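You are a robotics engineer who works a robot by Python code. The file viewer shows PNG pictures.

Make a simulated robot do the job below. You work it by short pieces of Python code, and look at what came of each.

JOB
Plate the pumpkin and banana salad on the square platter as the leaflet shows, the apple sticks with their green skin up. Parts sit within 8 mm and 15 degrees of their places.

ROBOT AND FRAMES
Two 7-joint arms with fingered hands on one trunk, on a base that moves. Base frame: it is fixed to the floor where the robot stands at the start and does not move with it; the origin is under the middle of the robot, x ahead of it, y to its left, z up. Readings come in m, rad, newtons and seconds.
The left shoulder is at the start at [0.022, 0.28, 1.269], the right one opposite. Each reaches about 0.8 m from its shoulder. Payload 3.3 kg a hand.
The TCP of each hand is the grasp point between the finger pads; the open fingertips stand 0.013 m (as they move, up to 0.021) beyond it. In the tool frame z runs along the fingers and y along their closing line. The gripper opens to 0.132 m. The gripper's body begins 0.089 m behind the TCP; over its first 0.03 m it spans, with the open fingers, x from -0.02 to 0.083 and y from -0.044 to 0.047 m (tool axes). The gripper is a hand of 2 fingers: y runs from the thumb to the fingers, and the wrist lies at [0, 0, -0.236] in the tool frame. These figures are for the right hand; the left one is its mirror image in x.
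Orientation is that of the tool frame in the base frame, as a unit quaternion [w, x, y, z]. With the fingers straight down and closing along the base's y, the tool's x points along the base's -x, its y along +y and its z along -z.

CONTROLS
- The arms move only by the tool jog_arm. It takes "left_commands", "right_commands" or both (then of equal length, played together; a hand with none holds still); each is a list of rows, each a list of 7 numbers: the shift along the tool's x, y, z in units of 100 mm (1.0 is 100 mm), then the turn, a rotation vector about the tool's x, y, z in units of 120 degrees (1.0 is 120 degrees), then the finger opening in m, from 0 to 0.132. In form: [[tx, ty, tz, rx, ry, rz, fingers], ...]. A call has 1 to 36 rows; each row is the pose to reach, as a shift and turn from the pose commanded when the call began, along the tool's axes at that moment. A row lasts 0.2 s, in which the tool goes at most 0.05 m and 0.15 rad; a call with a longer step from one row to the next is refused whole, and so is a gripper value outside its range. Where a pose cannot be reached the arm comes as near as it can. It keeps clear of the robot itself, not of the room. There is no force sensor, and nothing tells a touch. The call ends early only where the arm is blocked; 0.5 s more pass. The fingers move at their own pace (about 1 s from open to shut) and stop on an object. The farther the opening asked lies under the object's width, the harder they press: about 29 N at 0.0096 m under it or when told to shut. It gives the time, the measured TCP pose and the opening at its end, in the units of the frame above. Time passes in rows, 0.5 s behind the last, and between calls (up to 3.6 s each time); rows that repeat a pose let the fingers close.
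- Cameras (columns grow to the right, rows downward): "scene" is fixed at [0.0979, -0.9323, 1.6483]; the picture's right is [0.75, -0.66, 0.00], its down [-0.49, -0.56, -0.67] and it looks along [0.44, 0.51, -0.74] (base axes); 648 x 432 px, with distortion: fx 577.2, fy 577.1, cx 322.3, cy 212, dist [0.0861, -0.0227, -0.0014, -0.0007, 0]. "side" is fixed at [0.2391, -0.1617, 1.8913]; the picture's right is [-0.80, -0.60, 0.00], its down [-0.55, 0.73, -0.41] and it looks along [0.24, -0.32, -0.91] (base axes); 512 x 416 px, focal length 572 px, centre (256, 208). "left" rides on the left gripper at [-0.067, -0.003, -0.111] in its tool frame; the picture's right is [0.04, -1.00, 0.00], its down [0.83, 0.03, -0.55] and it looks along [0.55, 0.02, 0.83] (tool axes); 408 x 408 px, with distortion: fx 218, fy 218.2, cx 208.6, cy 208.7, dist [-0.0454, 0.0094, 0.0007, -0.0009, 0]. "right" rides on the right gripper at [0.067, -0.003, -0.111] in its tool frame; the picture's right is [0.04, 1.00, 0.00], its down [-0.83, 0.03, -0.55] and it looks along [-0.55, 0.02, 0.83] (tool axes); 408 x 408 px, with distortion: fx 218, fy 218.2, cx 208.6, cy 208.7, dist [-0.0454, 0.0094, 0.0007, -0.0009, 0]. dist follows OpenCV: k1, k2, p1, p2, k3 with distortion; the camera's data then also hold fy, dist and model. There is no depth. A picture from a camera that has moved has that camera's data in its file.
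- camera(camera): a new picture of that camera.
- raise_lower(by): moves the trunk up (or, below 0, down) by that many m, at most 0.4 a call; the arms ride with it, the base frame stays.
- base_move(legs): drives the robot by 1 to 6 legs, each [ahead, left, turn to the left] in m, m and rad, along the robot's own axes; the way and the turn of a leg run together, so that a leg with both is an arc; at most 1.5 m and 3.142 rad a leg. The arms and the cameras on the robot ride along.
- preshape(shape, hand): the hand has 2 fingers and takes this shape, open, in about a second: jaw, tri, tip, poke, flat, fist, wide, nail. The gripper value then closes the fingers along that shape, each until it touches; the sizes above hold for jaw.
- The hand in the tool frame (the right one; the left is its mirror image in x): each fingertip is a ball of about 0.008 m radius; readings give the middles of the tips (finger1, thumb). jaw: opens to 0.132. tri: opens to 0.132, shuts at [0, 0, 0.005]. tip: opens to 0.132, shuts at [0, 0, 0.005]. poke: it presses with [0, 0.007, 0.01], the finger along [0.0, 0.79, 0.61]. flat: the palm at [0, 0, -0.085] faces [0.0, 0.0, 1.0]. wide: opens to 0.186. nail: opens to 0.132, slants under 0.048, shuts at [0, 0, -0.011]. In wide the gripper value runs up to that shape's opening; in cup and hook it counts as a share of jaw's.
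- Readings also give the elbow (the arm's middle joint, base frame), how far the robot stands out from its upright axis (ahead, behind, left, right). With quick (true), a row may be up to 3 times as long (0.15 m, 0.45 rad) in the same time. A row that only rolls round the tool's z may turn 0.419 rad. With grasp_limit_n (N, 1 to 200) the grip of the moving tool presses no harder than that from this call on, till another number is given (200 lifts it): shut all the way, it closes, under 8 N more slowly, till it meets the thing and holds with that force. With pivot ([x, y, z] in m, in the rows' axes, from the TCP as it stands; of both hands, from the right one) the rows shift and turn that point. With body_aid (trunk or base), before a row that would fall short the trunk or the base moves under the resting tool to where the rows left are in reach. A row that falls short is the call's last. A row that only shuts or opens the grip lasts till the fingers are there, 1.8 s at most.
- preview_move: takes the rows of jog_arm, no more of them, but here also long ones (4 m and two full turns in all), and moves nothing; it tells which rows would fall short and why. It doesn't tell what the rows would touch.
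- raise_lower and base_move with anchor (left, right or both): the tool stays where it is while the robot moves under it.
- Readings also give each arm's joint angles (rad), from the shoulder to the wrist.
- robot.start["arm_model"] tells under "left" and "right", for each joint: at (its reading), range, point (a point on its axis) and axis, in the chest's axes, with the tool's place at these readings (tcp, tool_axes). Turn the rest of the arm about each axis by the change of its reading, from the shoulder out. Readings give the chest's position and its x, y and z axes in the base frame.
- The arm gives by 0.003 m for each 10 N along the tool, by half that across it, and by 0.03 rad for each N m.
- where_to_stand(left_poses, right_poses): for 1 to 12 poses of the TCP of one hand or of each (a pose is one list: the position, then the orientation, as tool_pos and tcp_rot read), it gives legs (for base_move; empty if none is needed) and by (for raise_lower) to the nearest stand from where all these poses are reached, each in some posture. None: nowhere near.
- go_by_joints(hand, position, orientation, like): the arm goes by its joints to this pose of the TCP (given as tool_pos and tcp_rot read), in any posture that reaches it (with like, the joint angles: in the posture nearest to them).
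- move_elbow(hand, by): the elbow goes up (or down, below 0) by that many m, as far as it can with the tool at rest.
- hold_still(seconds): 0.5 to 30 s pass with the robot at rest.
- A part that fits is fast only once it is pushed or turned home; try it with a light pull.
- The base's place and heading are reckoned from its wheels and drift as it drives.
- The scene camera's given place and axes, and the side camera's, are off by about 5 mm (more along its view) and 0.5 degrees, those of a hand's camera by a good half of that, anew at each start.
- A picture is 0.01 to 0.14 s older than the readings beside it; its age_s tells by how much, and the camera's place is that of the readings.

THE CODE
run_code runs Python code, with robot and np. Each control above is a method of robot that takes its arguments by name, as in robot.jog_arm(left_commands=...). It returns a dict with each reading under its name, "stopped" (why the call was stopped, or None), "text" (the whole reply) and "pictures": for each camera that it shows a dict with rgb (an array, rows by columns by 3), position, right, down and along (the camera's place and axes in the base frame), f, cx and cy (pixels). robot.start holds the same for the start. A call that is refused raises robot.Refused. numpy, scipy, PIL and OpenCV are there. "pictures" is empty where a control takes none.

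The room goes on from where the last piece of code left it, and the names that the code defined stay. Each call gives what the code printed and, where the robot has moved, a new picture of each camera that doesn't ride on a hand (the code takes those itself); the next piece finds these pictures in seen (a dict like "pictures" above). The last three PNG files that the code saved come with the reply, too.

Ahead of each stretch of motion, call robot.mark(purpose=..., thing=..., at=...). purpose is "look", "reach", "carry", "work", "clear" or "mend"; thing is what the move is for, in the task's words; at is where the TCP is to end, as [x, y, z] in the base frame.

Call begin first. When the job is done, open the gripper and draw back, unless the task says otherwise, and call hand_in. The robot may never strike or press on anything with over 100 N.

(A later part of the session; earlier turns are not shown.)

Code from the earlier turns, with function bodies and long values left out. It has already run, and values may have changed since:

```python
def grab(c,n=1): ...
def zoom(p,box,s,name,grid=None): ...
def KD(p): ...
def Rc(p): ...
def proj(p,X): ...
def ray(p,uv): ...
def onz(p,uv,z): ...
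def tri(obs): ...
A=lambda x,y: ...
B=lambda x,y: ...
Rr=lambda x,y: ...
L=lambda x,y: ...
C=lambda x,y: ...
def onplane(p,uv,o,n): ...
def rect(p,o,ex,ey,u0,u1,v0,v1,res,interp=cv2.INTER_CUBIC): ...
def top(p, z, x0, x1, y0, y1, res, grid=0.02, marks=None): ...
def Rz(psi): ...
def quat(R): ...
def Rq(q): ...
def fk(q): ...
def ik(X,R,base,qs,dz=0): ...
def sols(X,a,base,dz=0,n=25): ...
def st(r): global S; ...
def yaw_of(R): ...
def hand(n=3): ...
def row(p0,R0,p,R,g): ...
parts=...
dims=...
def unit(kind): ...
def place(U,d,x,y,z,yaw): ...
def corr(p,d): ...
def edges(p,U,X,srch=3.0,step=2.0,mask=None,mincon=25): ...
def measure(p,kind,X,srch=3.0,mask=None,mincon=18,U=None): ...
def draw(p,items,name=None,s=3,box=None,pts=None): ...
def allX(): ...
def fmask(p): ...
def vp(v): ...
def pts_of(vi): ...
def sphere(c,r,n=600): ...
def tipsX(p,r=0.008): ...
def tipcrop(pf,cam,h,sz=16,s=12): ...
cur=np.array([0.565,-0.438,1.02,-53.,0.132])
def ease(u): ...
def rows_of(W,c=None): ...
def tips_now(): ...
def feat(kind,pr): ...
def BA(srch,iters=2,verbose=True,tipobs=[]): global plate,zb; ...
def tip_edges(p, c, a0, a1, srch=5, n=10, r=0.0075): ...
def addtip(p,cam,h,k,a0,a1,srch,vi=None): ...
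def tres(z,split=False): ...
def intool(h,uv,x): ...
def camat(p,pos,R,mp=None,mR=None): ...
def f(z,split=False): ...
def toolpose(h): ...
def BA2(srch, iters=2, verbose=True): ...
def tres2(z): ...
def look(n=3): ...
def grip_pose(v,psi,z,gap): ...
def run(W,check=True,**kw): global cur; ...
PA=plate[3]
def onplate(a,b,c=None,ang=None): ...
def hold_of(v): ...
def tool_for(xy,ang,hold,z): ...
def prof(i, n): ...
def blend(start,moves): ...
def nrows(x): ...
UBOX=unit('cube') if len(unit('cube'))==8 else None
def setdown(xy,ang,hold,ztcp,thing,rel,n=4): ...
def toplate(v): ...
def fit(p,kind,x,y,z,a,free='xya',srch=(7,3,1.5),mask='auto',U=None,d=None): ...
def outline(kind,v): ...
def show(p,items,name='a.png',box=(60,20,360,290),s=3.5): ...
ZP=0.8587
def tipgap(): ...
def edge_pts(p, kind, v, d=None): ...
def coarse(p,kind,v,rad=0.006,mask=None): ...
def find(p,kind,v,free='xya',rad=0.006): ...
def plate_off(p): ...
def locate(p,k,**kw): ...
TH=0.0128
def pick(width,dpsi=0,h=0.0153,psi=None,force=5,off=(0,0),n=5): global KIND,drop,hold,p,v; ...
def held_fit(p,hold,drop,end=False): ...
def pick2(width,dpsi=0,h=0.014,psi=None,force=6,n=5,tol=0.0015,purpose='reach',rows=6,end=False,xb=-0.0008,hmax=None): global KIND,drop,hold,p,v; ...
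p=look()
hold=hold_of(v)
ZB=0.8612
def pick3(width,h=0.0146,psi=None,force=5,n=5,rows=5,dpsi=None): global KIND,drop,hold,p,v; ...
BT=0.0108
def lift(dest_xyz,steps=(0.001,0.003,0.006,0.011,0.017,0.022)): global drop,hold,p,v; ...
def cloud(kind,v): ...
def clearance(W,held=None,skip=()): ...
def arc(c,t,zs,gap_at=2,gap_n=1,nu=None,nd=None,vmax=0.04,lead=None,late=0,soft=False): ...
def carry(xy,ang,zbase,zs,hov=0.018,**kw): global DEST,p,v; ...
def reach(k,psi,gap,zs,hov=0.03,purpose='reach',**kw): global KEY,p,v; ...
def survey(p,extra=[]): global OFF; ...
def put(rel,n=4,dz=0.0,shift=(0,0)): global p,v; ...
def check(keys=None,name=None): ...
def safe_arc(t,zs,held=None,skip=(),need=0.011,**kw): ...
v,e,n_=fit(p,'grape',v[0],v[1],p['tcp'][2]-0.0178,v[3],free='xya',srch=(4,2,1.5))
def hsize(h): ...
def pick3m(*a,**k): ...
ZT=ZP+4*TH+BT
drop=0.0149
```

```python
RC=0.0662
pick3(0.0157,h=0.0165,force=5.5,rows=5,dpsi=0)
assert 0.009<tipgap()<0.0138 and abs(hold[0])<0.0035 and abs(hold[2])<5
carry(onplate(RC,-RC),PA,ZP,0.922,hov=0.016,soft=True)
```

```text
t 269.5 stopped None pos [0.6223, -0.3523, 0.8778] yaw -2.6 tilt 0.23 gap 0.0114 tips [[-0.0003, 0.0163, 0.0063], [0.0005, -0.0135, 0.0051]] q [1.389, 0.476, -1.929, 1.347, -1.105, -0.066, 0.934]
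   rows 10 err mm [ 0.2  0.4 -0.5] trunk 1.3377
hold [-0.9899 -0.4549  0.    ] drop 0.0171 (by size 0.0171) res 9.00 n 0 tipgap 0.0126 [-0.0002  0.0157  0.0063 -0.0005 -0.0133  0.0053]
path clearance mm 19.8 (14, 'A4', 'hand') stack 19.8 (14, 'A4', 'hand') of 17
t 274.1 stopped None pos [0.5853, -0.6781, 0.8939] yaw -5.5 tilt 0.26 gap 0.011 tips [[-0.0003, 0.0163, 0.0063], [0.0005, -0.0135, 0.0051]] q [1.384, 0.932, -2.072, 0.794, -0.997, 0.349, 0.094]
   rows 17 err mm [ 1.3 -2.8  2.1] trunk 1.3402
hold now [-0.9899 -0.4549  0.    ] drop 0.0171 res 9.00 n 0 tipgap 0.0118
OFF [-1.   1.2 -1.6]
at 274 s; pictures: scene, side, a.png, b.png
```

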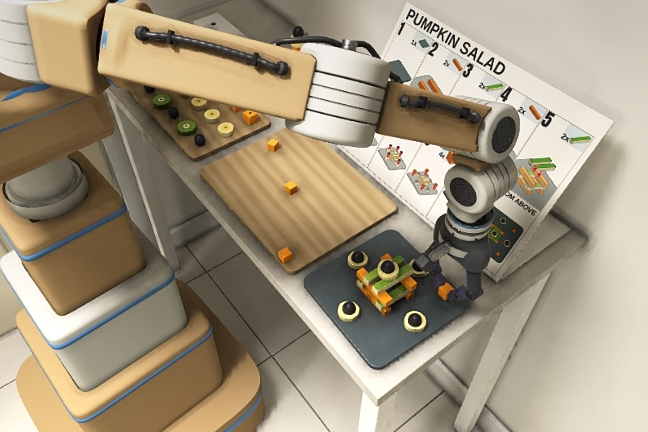

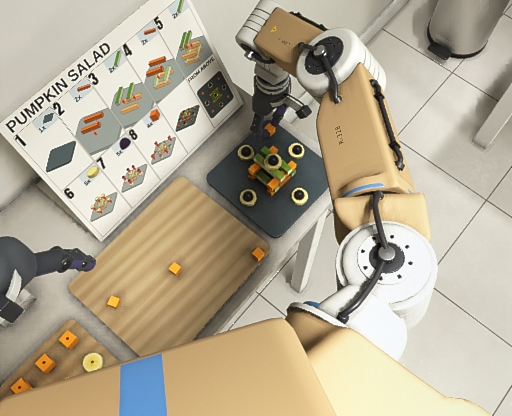

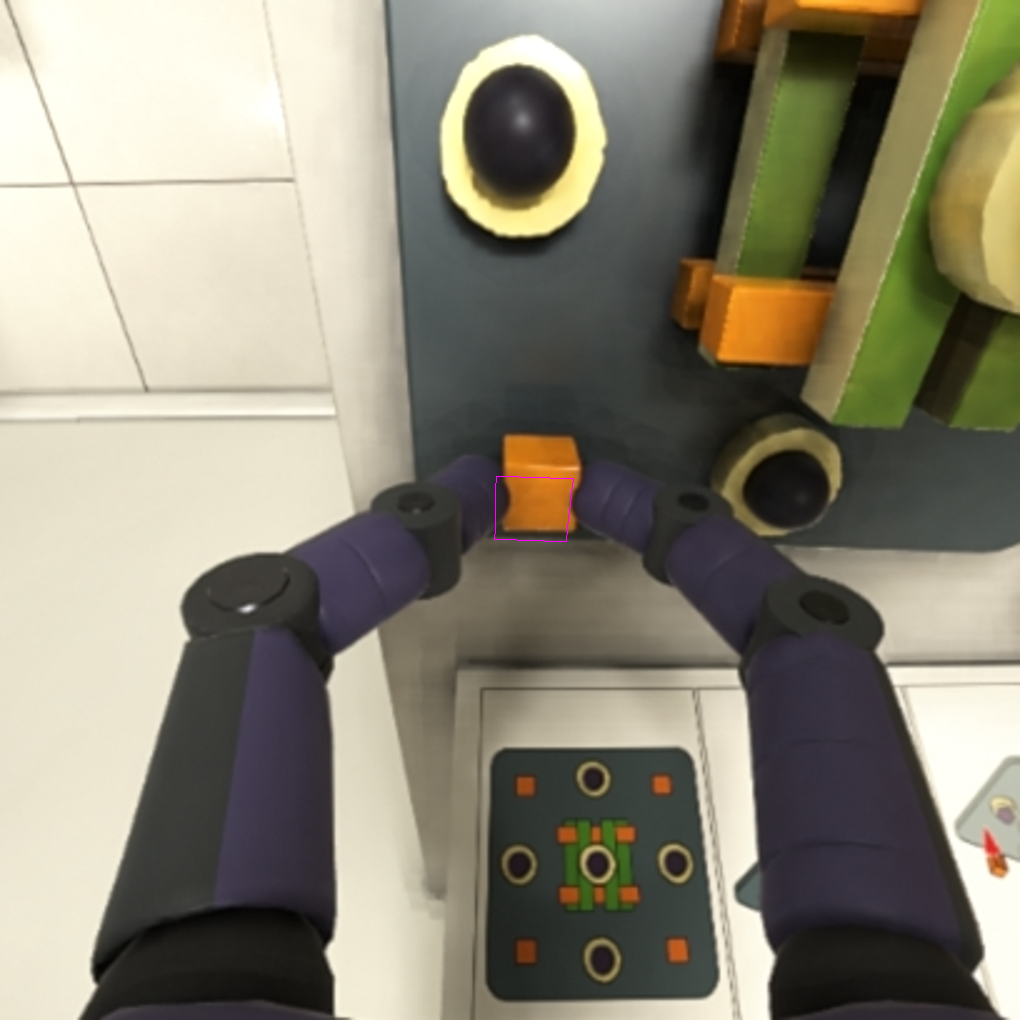

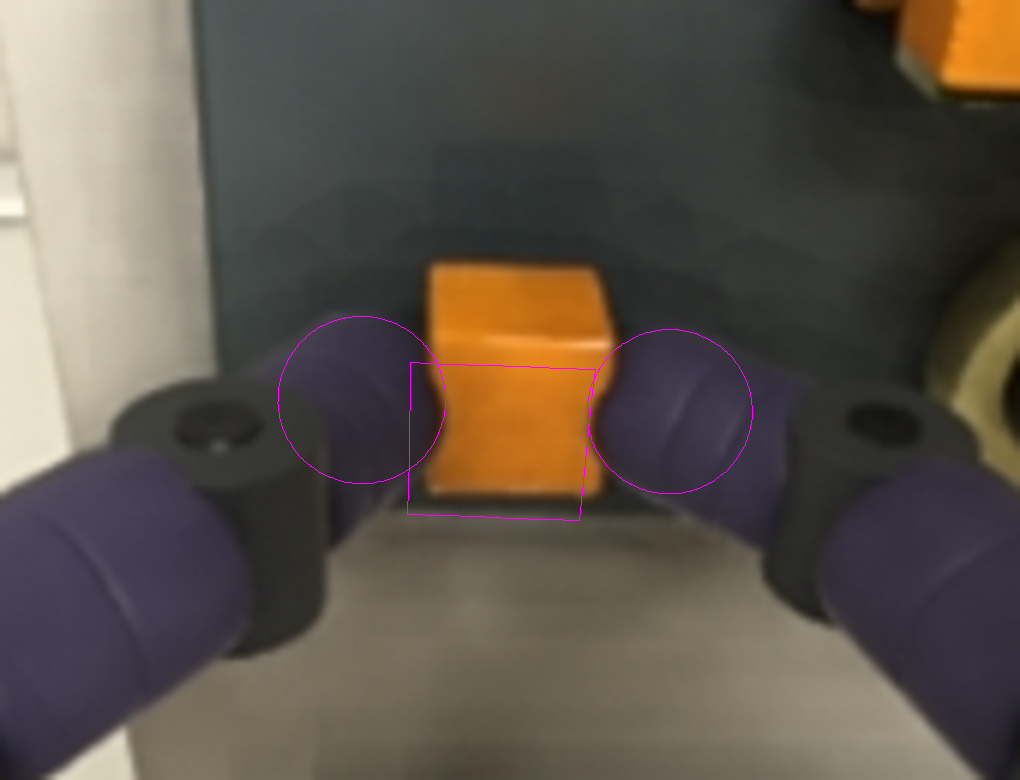

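```python
def cubefit():
    global v
    hd=np.array([0,tips_now()[:,1].mean()]);v0=np.r_[cur[:2]+Rz(cur[3])[:2,:2]@hd,p['tcp'][2]-drop,cur[3]]
    v0=coarse(p,'cube',v0,0.004);v,e,n_=fit(p,'cube',*v0,free='xya',mask=None,srch=(2,1.5),U=UBOX)
    print('cube hold',hold_of(v)*[1000,1000,1],round(e,2),n_);show(p,[place(UBOX,dims['cube'],*v)],'b.png',(160,150,270,240),6)
cubefit()
assert abs(hold_of(v)[0])<0.004 and abs(hold_of(v)[2])<5
put(0.030,dz=0.0)
reach('C4',-5.3,0.029,0.965,nu=6)
check(['C2'])
```

```text
cube hold [1.4189 1.0275 0.3584] 0.43 51
correction mm [  1.2  -0.8 -18.9] -0.4
t 275.3 stopped None pos [0.5852, -0.6762, 0.8776] yaw -6.2 tilt 0.11 gap 0.0116 tips [[-0.0004, 0.0143, 0.0053], [0.0005, -0.0135, 0.0051]] q [1.368, 0.904, -2.152, 0.775, -0.909, 0.401, 0.159]
   rows 4 err mm [-0.  -0.1  4.6] trunk 1.3379
t 276.6 stopped None pos [0.5841, -0.6775, 0.8743] yaw -6.1 tilt 0.11 gap 0.0412 tips [[-0.0004, 0.0301, 0.0048], [-0.0002, -0.0269, 0.0044]] q [1.361, 0.906, -2.149, 0.782, -0.906, 0.394, 0.162]
   rows 1 err mm [-1.1 -1.4  1.3] trunk 1.3364
tipgap 0.0399
OFF [ 1.   0.3 -1.1]
placed [ 67.2 -65.6   0.    0.3] 0.41 49
path clearance mm 6.8 (1, 'C2', 'hand') stack 17.1 (1, 'A4', 'hand') of 16
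t 280.7 stopped None pos [0.4449, -0.4482, 0.9063] yaw -5.6 tilt 0.11 gap 0.0296 tips [[-0.0001, 0.0227, 0.0048], [-0.0002, -0.0235, 0.005]] q [1.452, 1.087, -2.079, 2.201, -1.084, -0.398, 1.126]
   rows 16 err mm [ 0.1 -0.9  0.1] trunk 1.3381
[-0.0001  0.0224  0.0052 -0.0003 -0.0227  0.0052]
C4 at [ 0.4456 -0.4485  0.8612 -6.9017] moved mm [ 0.9 -0.5] deg -1.6 res 0.13 n 31
   with z free [ 0.4445 -0.4485  0.8633 -7.2555] 0.06
C2  scene [ 66.8 -64.9  -1.2] (0.03,14)  side [ 60.7 -61.7   0. ] (9.00,0)
at 281 s; pictures: scene, side, b.png, c.png, a.png
```

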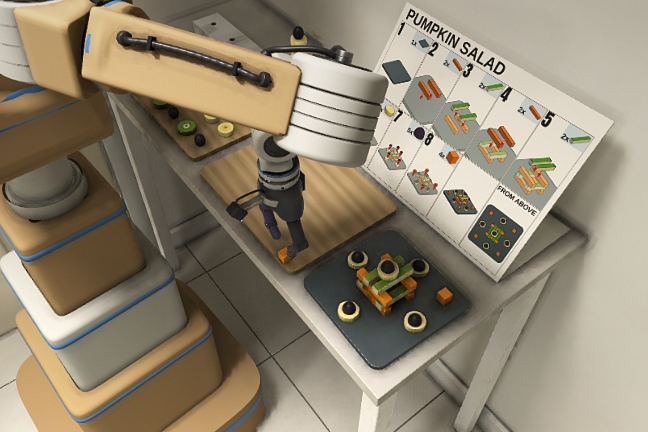

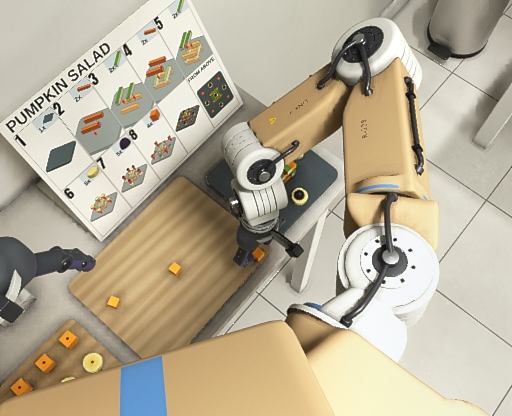

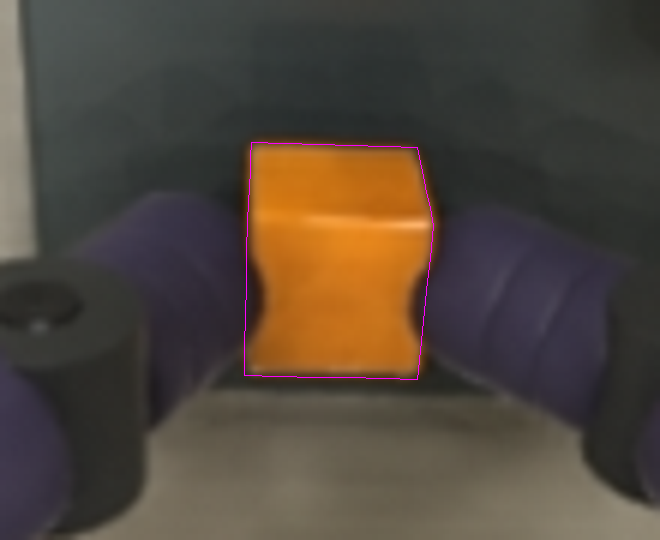

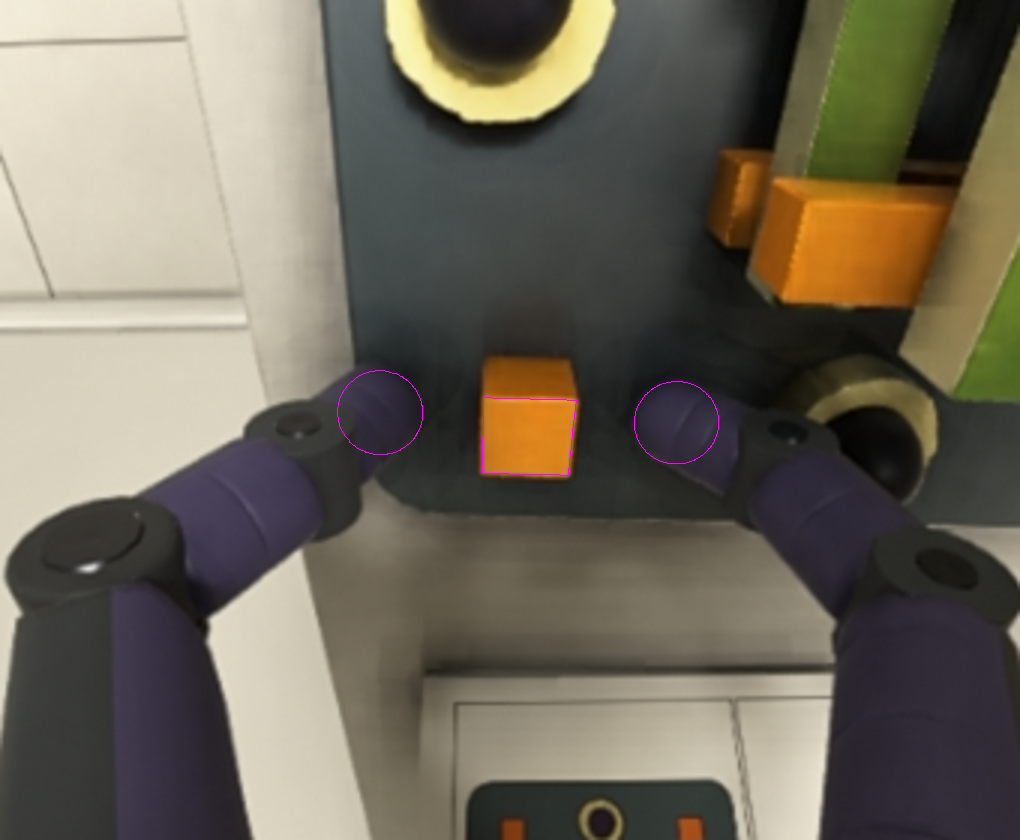

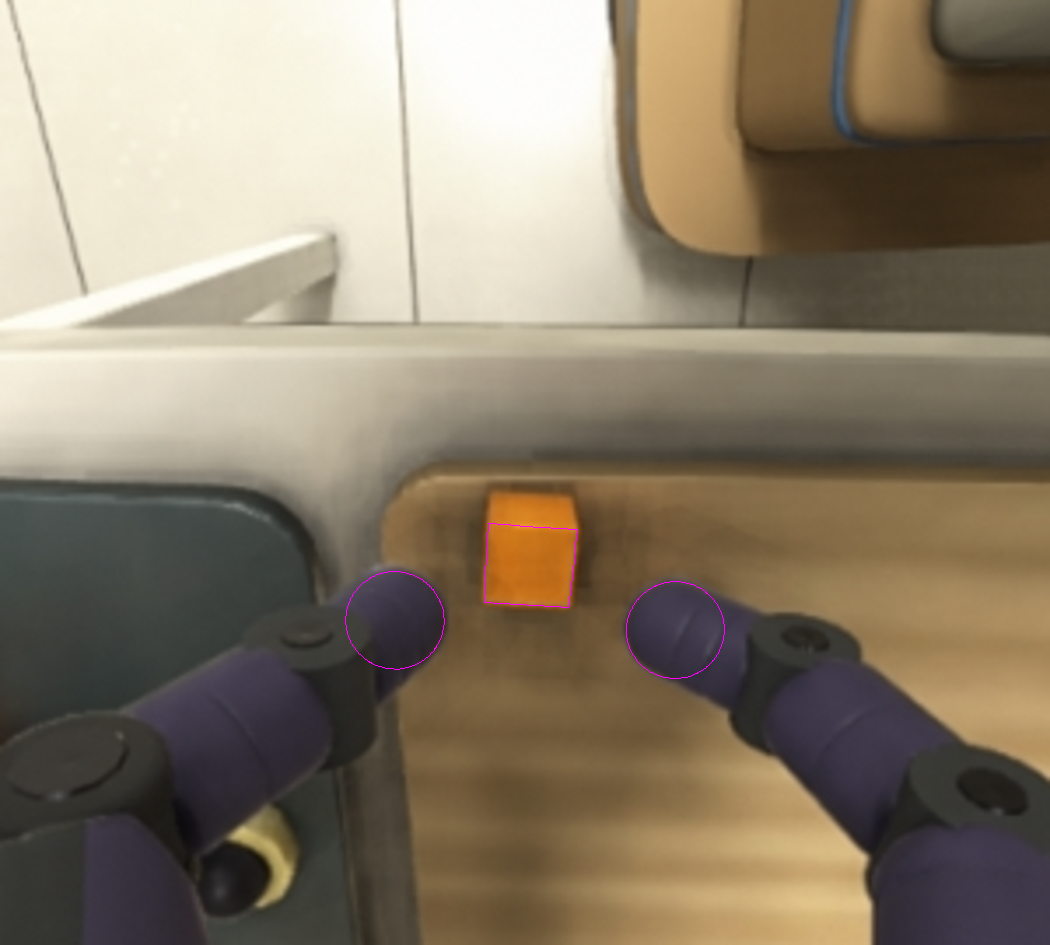

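```python
print(cur,KEY,v)
pick3(0.0157,h=0.0165,force=5.5,rows=5,dpsi=0)
print(cur)
```

```text
[ 0.4448 -0.4473  0.9062 -5.3     0.029 ] C4 [ 0.4456 -0.4485  0.8612 -6.9017]
t 284.0 stopped None pos [0.4448, -0.4476, 0.8792] yaw -7.1 tilt 0.36 gap 0.0123 tips [[0.0003, 0.0162, 0.0051], [0.0002, -0.0132, 0.0052]] q [1.361, 1.058, -2.086, 2.108, -0.993, -0.429, 1.073]
   rows 10 err mm [-0.9  0.2  1.4] trunk 1.3381
hold [-0.9813  2.8436  0.    ] drop 0.0170 (by size 0.0170) res 9.00 n 0 tipgap 0.0129 [-0.0004  0.0159  0.0048  0.0001 -0.0133  0.0048]
[ 0.4457 -0.4478  0.8778 -6.9017  0.    ]
at 284 s; pictures: scene, side, b.png
```

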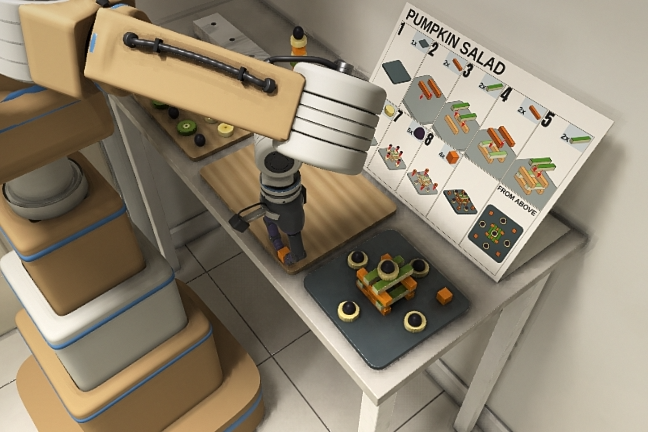

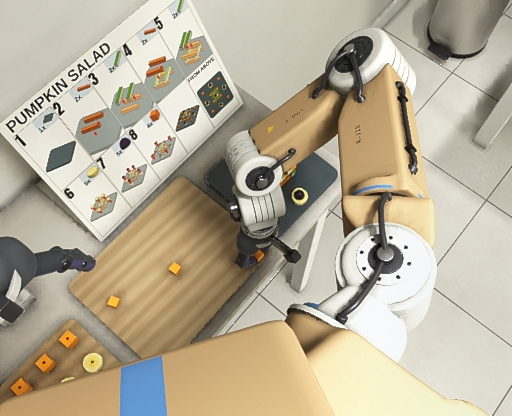

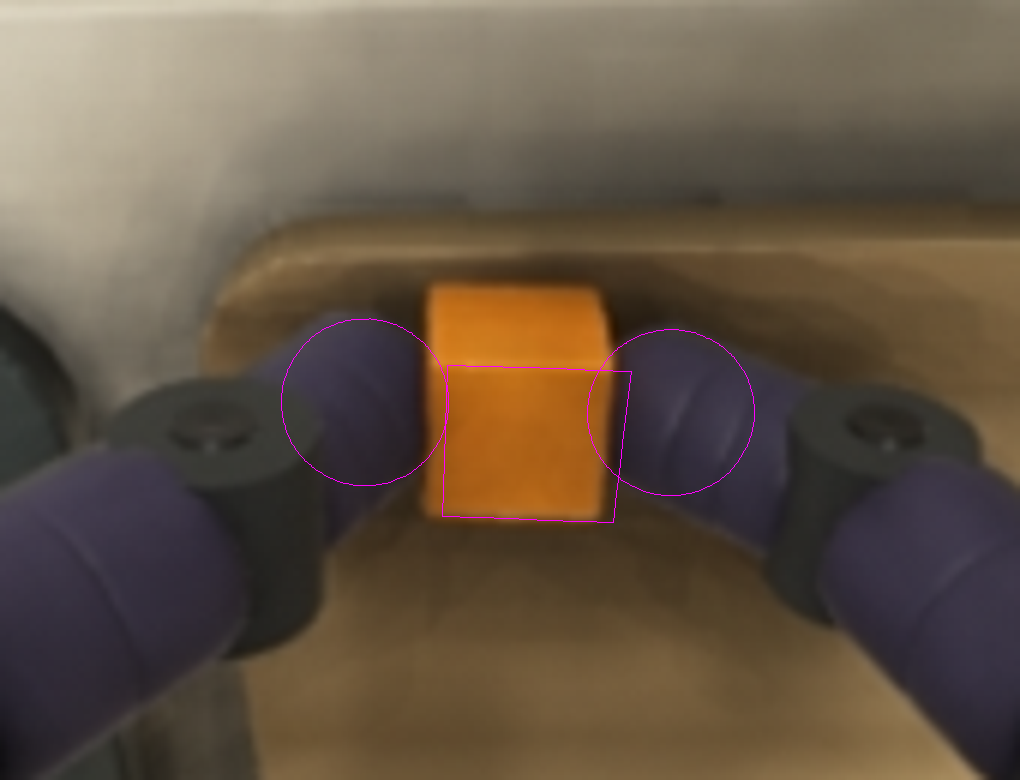

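```python
cubefit()
hold=hold_of(v); print(hold, drop)
assert 0.009<tipgap()<0.0138 and abs(hold[0])<0.0035 and abs(hold[2])<5
carry(onplate(-RC,-RC),PA,ZP,0.922,hov=0.016,soft=True)
cubefit()
```

```text
cube hold [-0.9001  1.2689  0.8809] 0.09 59
[-0.0009  0.0013  0.8809] 0.016986421457016787
path clearance mm 21.1 (10, 'g3', 'part') stack 26.3 (14, 'P2', 'hand') of 14
t 287.2 stopped None pos [0.4507, -0.6628, 0.8912] yaw -6.5 tilt 0.41 gap 0.0123 tips [[0.0003, 0.0162, 0.0051], [0.0002, -0.0132, 0.0052]] q [1.391, 1.45, -2.012, 1.564, -0.948, -0.017, 0.225]
   rows 14 err mm [-1.5  1.  -0.5] trunk 1.3394
hold now [-0.9001  1.2689  0.8809] drop 0.0170 res 9.00 n 0 tipgap 0.0129
OFF [ 0.9 -0.9 -0.1]
cube hold [-0.9075  1.3815  1.2907] 0.07 59
at 287 s; pictures: scene, side, a.png, b.png
```

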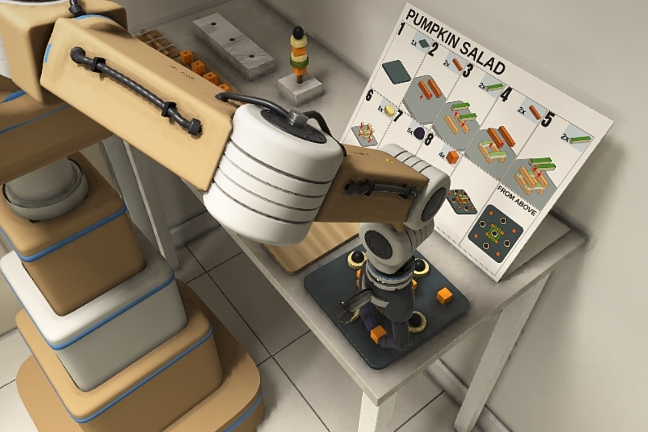

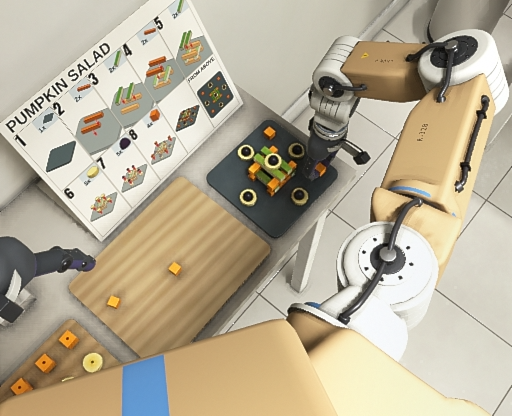

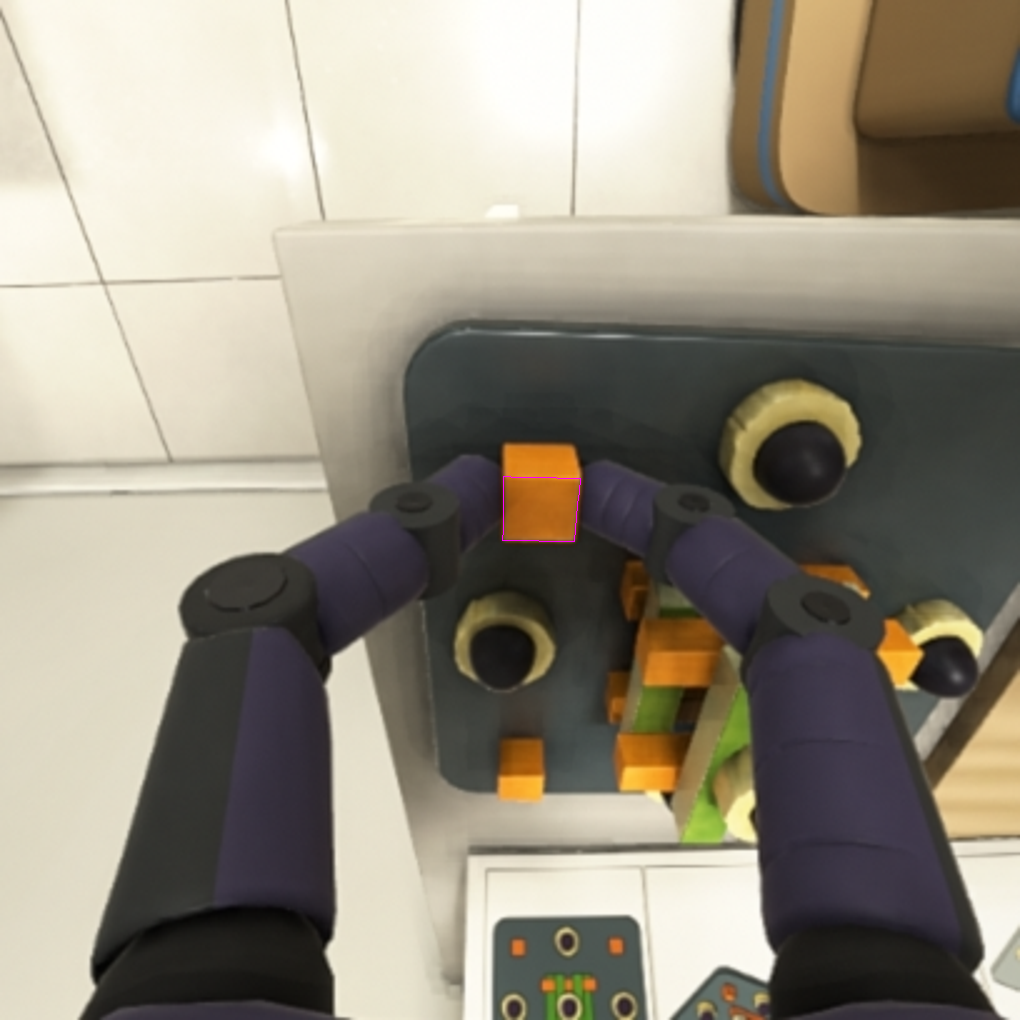

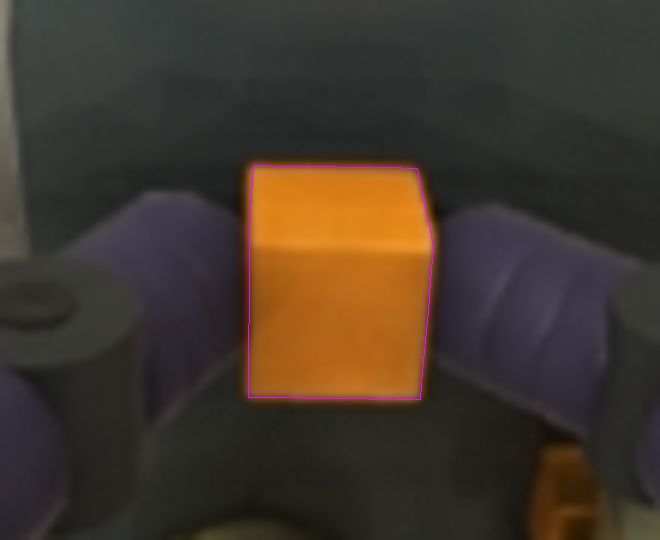

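```python
assert abs(hold_of(v)[0])<0.004 and abs(hold_of(v)[2])<5
put(0.030,dz=0.0005)
t=grip_pose(np.array(parts['C3'][1:3]),0.7,ZB+0.045,0.029)
for zs in (0.925,0.94,0.955,0.965):
    try:
        W=safe_arc(t,zs,need=0.005); print(zs,len(W))
    except Exception as e: print(zs,'fail',e)
```

```text
correction mm [  0.8  -0.9 -15.3] -0.4
t 288.5 stopped None pos [0.4524, -0.6641, 0.8773] yaw -7.0 tilt 0.00 gap 0.0123 tips [[0.0003, 0.0162, 0.0051], [0.0002, -0.0132, 0.0052]] q [1.346, 1.415, -2.026, 1.524, -0.887, -0.009, 0.236]
   rows 4 err mm [-0.6  0.6  0.9] trunk 1.3394
t 289.6 stopped None pos [0.4526, -0.6643, 0.8774] yaw -7.0 tilt 0.11 gap 0.0321 tips [[-0.0001, 0.0244, 0.0047], [0.0001, -0.0247, 0.0049]] q [1.346, 1.417, -2.026, 1.524, -0.885, -0.009, 0.236]
   rows 1 err mm [-0.4  0.4  1. ] trunk 1.3394
tipgap 0.0330
OFF [ 0.2 -0.6 -0.7]
placed [-65.  -66.9   0.   -2. ] 0.45 40
path clearance mm 4.9 (1, 'C4', 'hand') stack 5.9 (7, 'A2', 'hand') of 16
0.925 16
path clearance mm 4.9 (1, 'C4', 'hand') stack 17.8 (8, 'A2', 'hand') of 17
0.94 17
path clearance mm 4.9 (1, 'C4', 'hand') stack 19.7 (1, 'A3', 'hand') of 18
0.955 18
path clearance mm 4.9 (1, 'C4', 'hand') stack 19.7 (1, 'A3', 'hand') of 18
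0.965 18
at 290 s; pictures: scene, side, a.png, c.png
```

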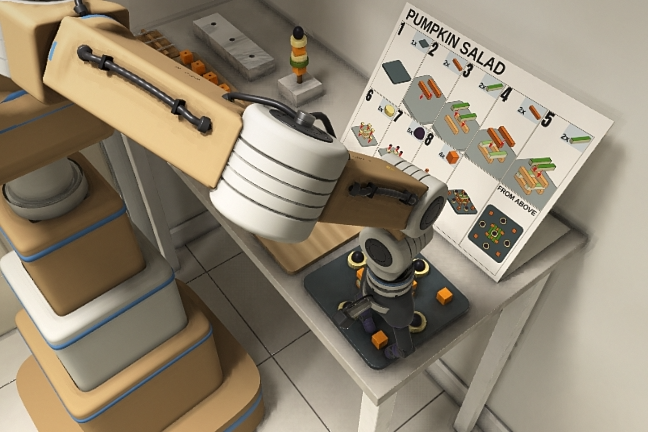

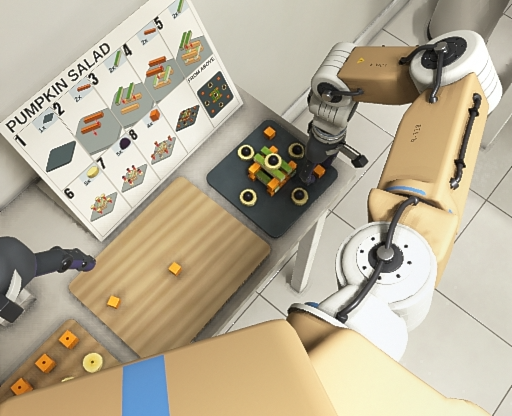

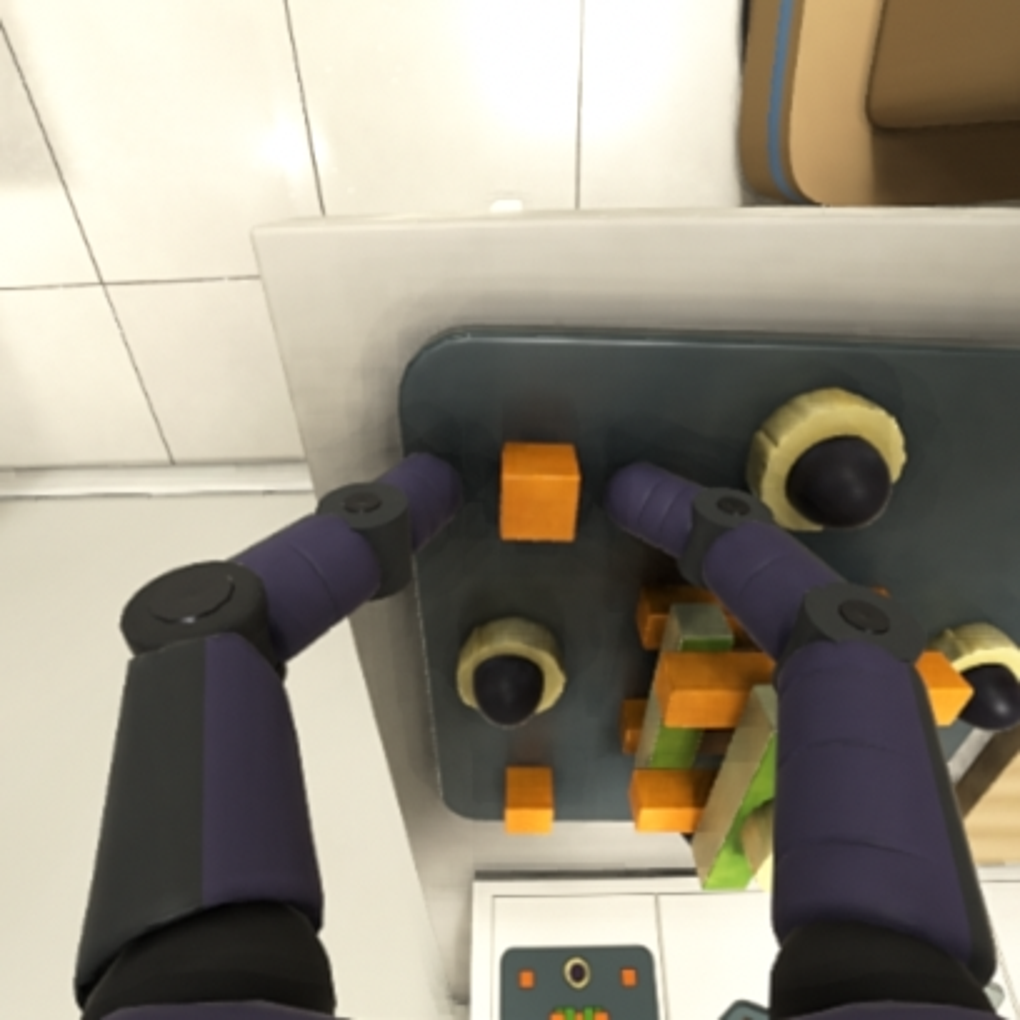

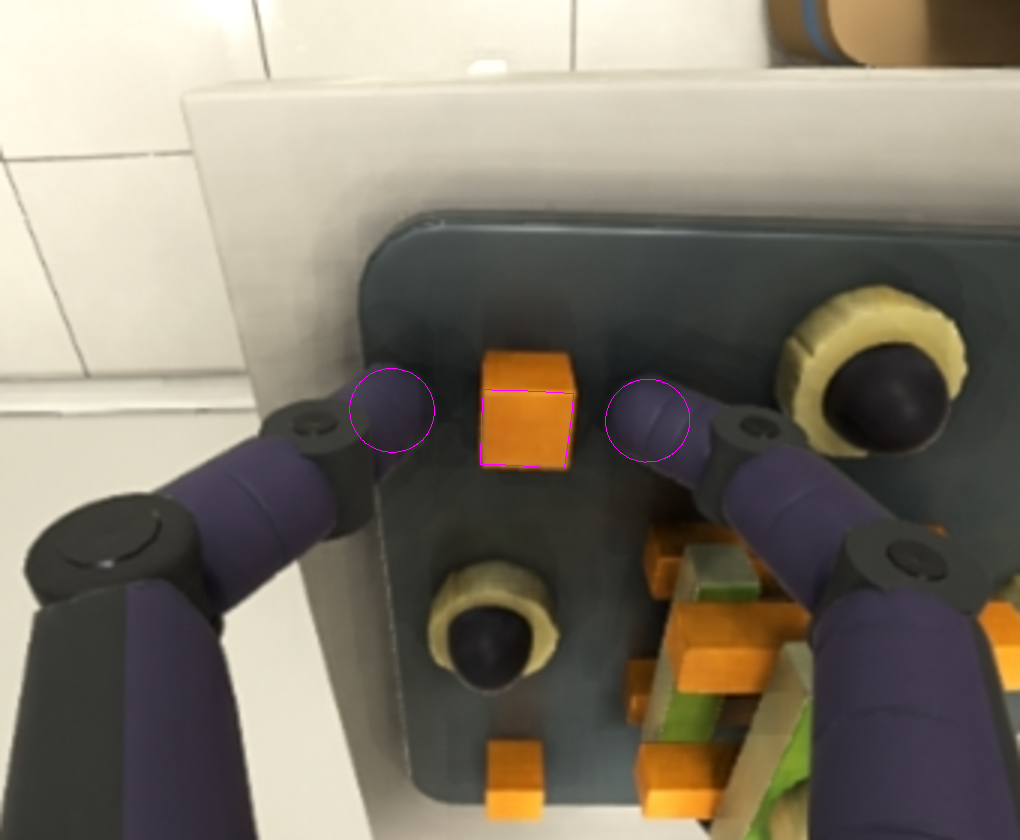

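```python
reach('C3',0.7,0.029,0.955)
check(['C4','C2'])
```

```text
path clearance mm 4.9 (1, 'C4', 'hand') stack 19.7 (1, 'A3', 'hand') of 18
t 293.5 stopped None pos [0.5521, -0.3316, 0.9066] yaw 0.3 tilt 0.00 gap 0.0303 tips [[-0.0005, 0.0231, 0.0053], [0.0, -0.0234, 0.0034]] q [1.433, 0.569, -1.915, 1.796, -1.183, -0.211, 1.199]
   rows 18 err mm [ 0.6 -0.3  0.4] trunk 1.3395
[ 0.0002  0.0233  0.0052 -0.0002 -0.0227  0.0042]
C3 at [ 0.5514 -0.3322  0.8612  0.009 ] moved mm [-0.1 -0.3] deg -0.7 res 0.11 n 43
   with z free [ 0.5518 -0.3322  0.8603 -0.0016] 0.07
C4  scene [-65.7 -66.1  -0.1] (0.05,16)  side [-70.8 -70.1   0. ] (9.00,0)
C2  scene [ 66.8 -64.7  -0.2] (0.03,13)  side [ 70.7 -60.7   0. ] (9.00,0)
at 294 s; pictures: scene, side, a.png
```

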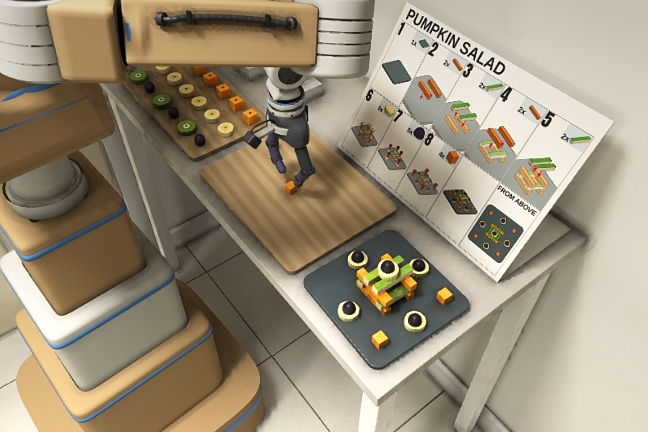

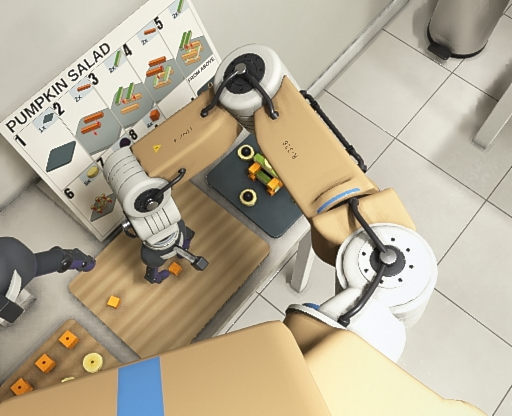

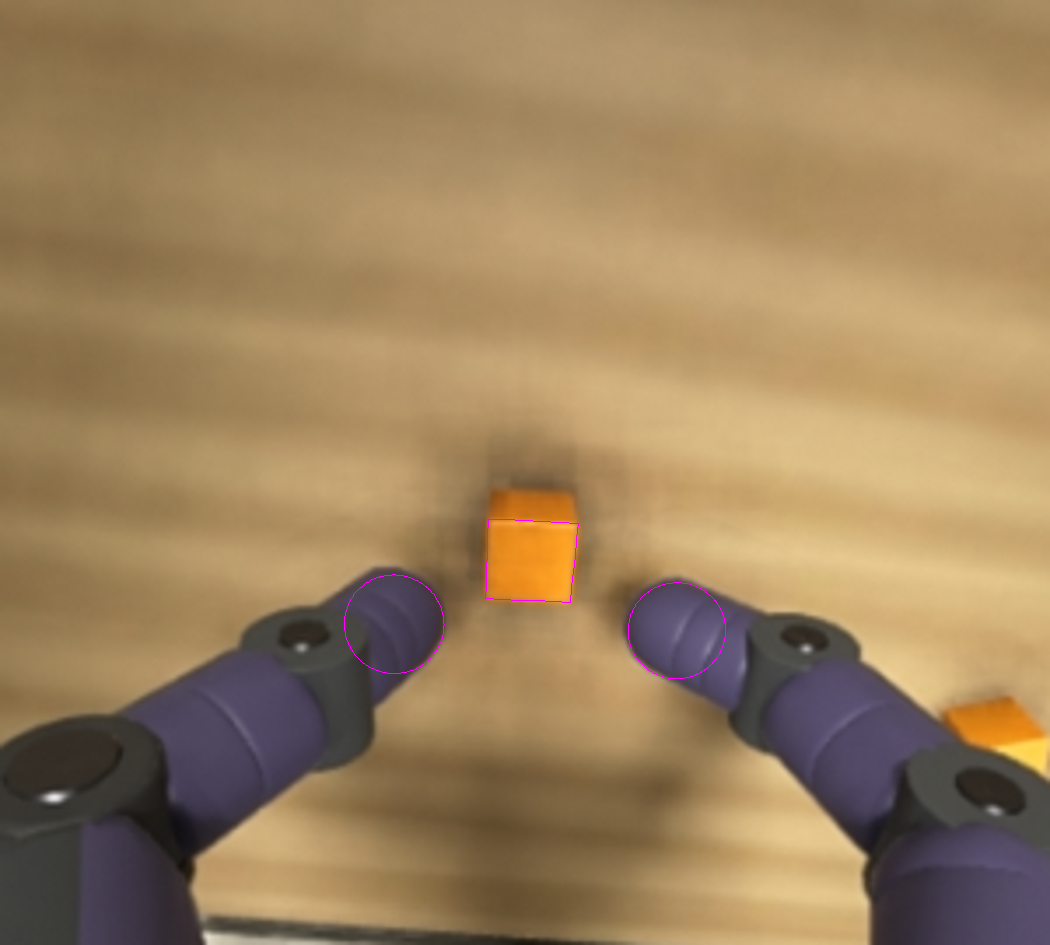

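```python
pick3(0.0157,h=0.0165,force=5.5,rows=5,dpsi=0)
cubefit(); hold=hold_of(v); print(hold, drop)
assert 0.009<tipgap()<0.0138 and abs(hold[0])<0.0035 and abs(hold[2])<5
carry(onplate(-RC,RC),PA,ZP,0.915,hov=0.016,soft=True)
cubefit()
```

```text
t 296.7 stopped None pos [0.551, -0.3316, 0.8782] yaw -0.1 tilt 0.00 gap 0.0132 tips [[-0.0005, 0.0136, 0.0049], [0.0, -0.0162, 0.0043]] q [1.365, 0.552, -1.934, 1.721, -1.124, -0.248, 1.147]
   rows 10 err mm [-0.4 -0.1  0.4] trunk 1.3395
hold [-0.8221 -0.9004  1.9917] drop 0.0170 (by size 0.0170) res 0.01 n 5 tipgap 0.0136 [ 0.0004  0.0135  0.0048  0.0004 -0.0165  0.0038]
cube hold [-1.2326 -0.9766  0.1525] 0.2 60
[-0.0012 -0.001   0.1525] 0.017018492412139707
path clearance mm 27.6 (14, 'P2', 'hand') stack 27.6 (14, 'P2', 'hand') of 14
t 300.0 stopped None pos [0.4642, -0.53, 0.8908] yaw -6.1 tilt 0.26 gap 0.0132 tips [[-0.0005, 0.0136, 0.0049], [0.0, -0.0162, 0.0043]] q [1.354, 1.274, -1.976, 1.939, -1.007, -0.272, 0.705]
   rows 14 err mm [-1.1 -0.2 -0.9] trunk 1.3412
hold now [-1.2326 -0.9766  0.1525] drop 0.0170 res 9.00 n 0 tipgap 0.0137
OFF [ 1.2 -0.3 -0.2]
cube hold [-1.2475 -0.9439  0.0682] 0.14 58
at 300 s; pictures: scene, side, a.png, b.png
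```

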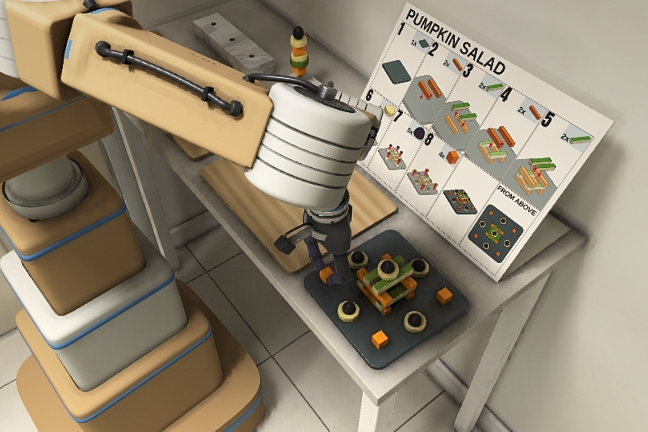

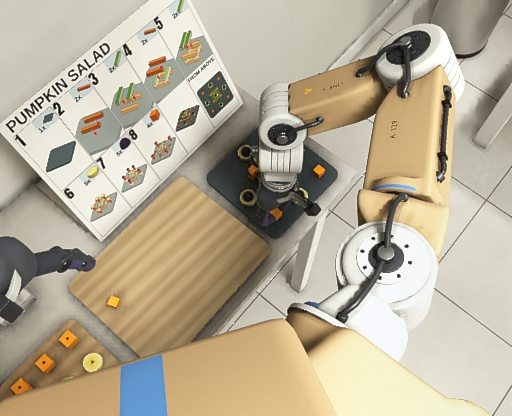

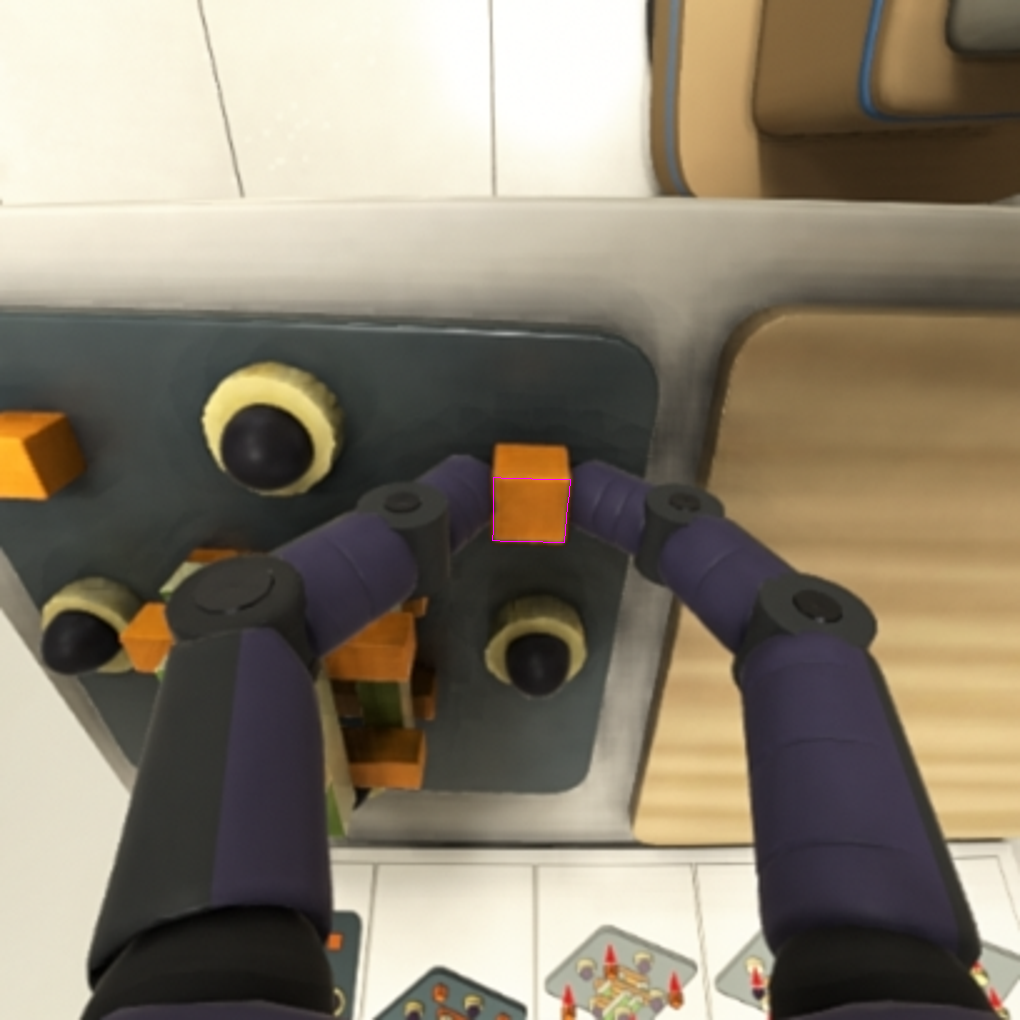

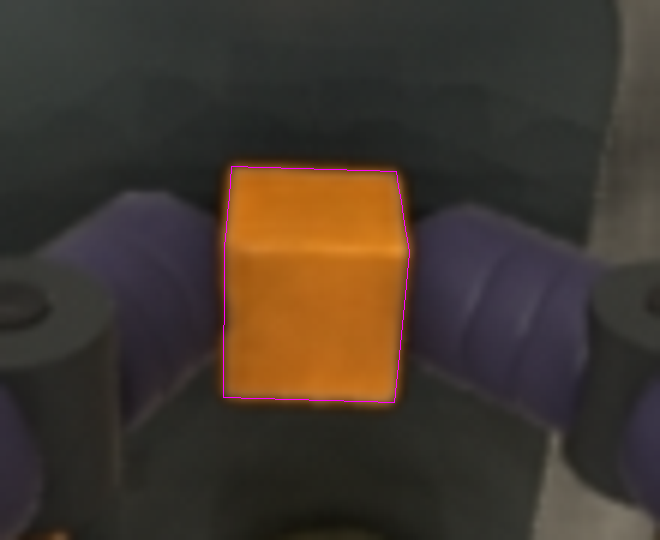

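```python
assert abs(hold_of(v)[0])<0.004 and abs(hold_of(v)[2])<5
put(0.030,dz=0.0008)
reach('C1',16.8,0.029,0.93)
check(['C3','C4','C2'])
```

```text
correction mm [  1.2  -0.1 -15.2] 0.1
t 301.1 stopped None pos [0.4661, -0.5307, 0.8764] yaw -6.2 tilt 0.00 gap 0.0132 tips [[-0.0005, 0.0136, 0.0049], [0.0, -0.0162, 0.0043]] q [1.312, 1.248, -1.983, 1.89, -0.956, -0.276, 0.681]
   rows 4 err mm [-0.4 -0.8 -0.1] trunk 1.3412
t 302.1 stopped None pos [0.4662, -0.5307, 0.8764] yaw -6.2 tilt 0.00 gap 0.0316 tips [[0.0001, 0.0241, 0.006], [-0.0002, -0.0244, 0.0053]] q [1.312, 1.248, -1.983, 1.892, -0.955, -0.276, 0.681]
   rows 1 err mm [-0.3 -0.8 -0.1] trunk 1.3412
tipgap 0.0329
OFF [ 0.3  0.3 -0.4]
placed [-65.   66.2   0.    1.9] 0.46 37
path clearance mm 5.8 (1, 'C3', 'hand') stack 21.5 (1, 'A2', 'hand') of 16
t 305.7 stopped None pos [0.5994, -0.2148, 0.9071] yaw 16.8 tilt 0.26 gap 0.0285 tips [[0.0001, 0.0236, 0.0051], [-0.0008, -0.0234, 0.0048]] q [1.443, 0.141, -1.915, 1.372, -1.192, -0.059, 0.949]
   rows 16 err mm [0.3 1.5 0.9] trunk 1.3364
[-0.0006  0.0232  0.0052 -0.0003 -0.0227  0.0052]
C1 at [ 0.6003 -0.2183  0.8612 17.9274] moved mm [ 1.  -1.2] deg 1.2 res 0.05 n 43
   with z free [ 0.6004 -0.2182  0.8609 18.0065] 0.04
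C3  scene [-66.1  66.5   2.4] (0.06,13)  side [-67.2  69.9   0. ] (9.00,0)
C4  scene [-65.7 -66.1  -0.1] (0.04,16)  side [-67.1 -67.3   2.2] (0.11,10)
C2  scene [ 66.8 -64.7   0.5] (0.04,14)  side [ 67.4 -66.    0.8] (0.07,9)
at 306 s; pictures: scene, side, c.png, a.png
```

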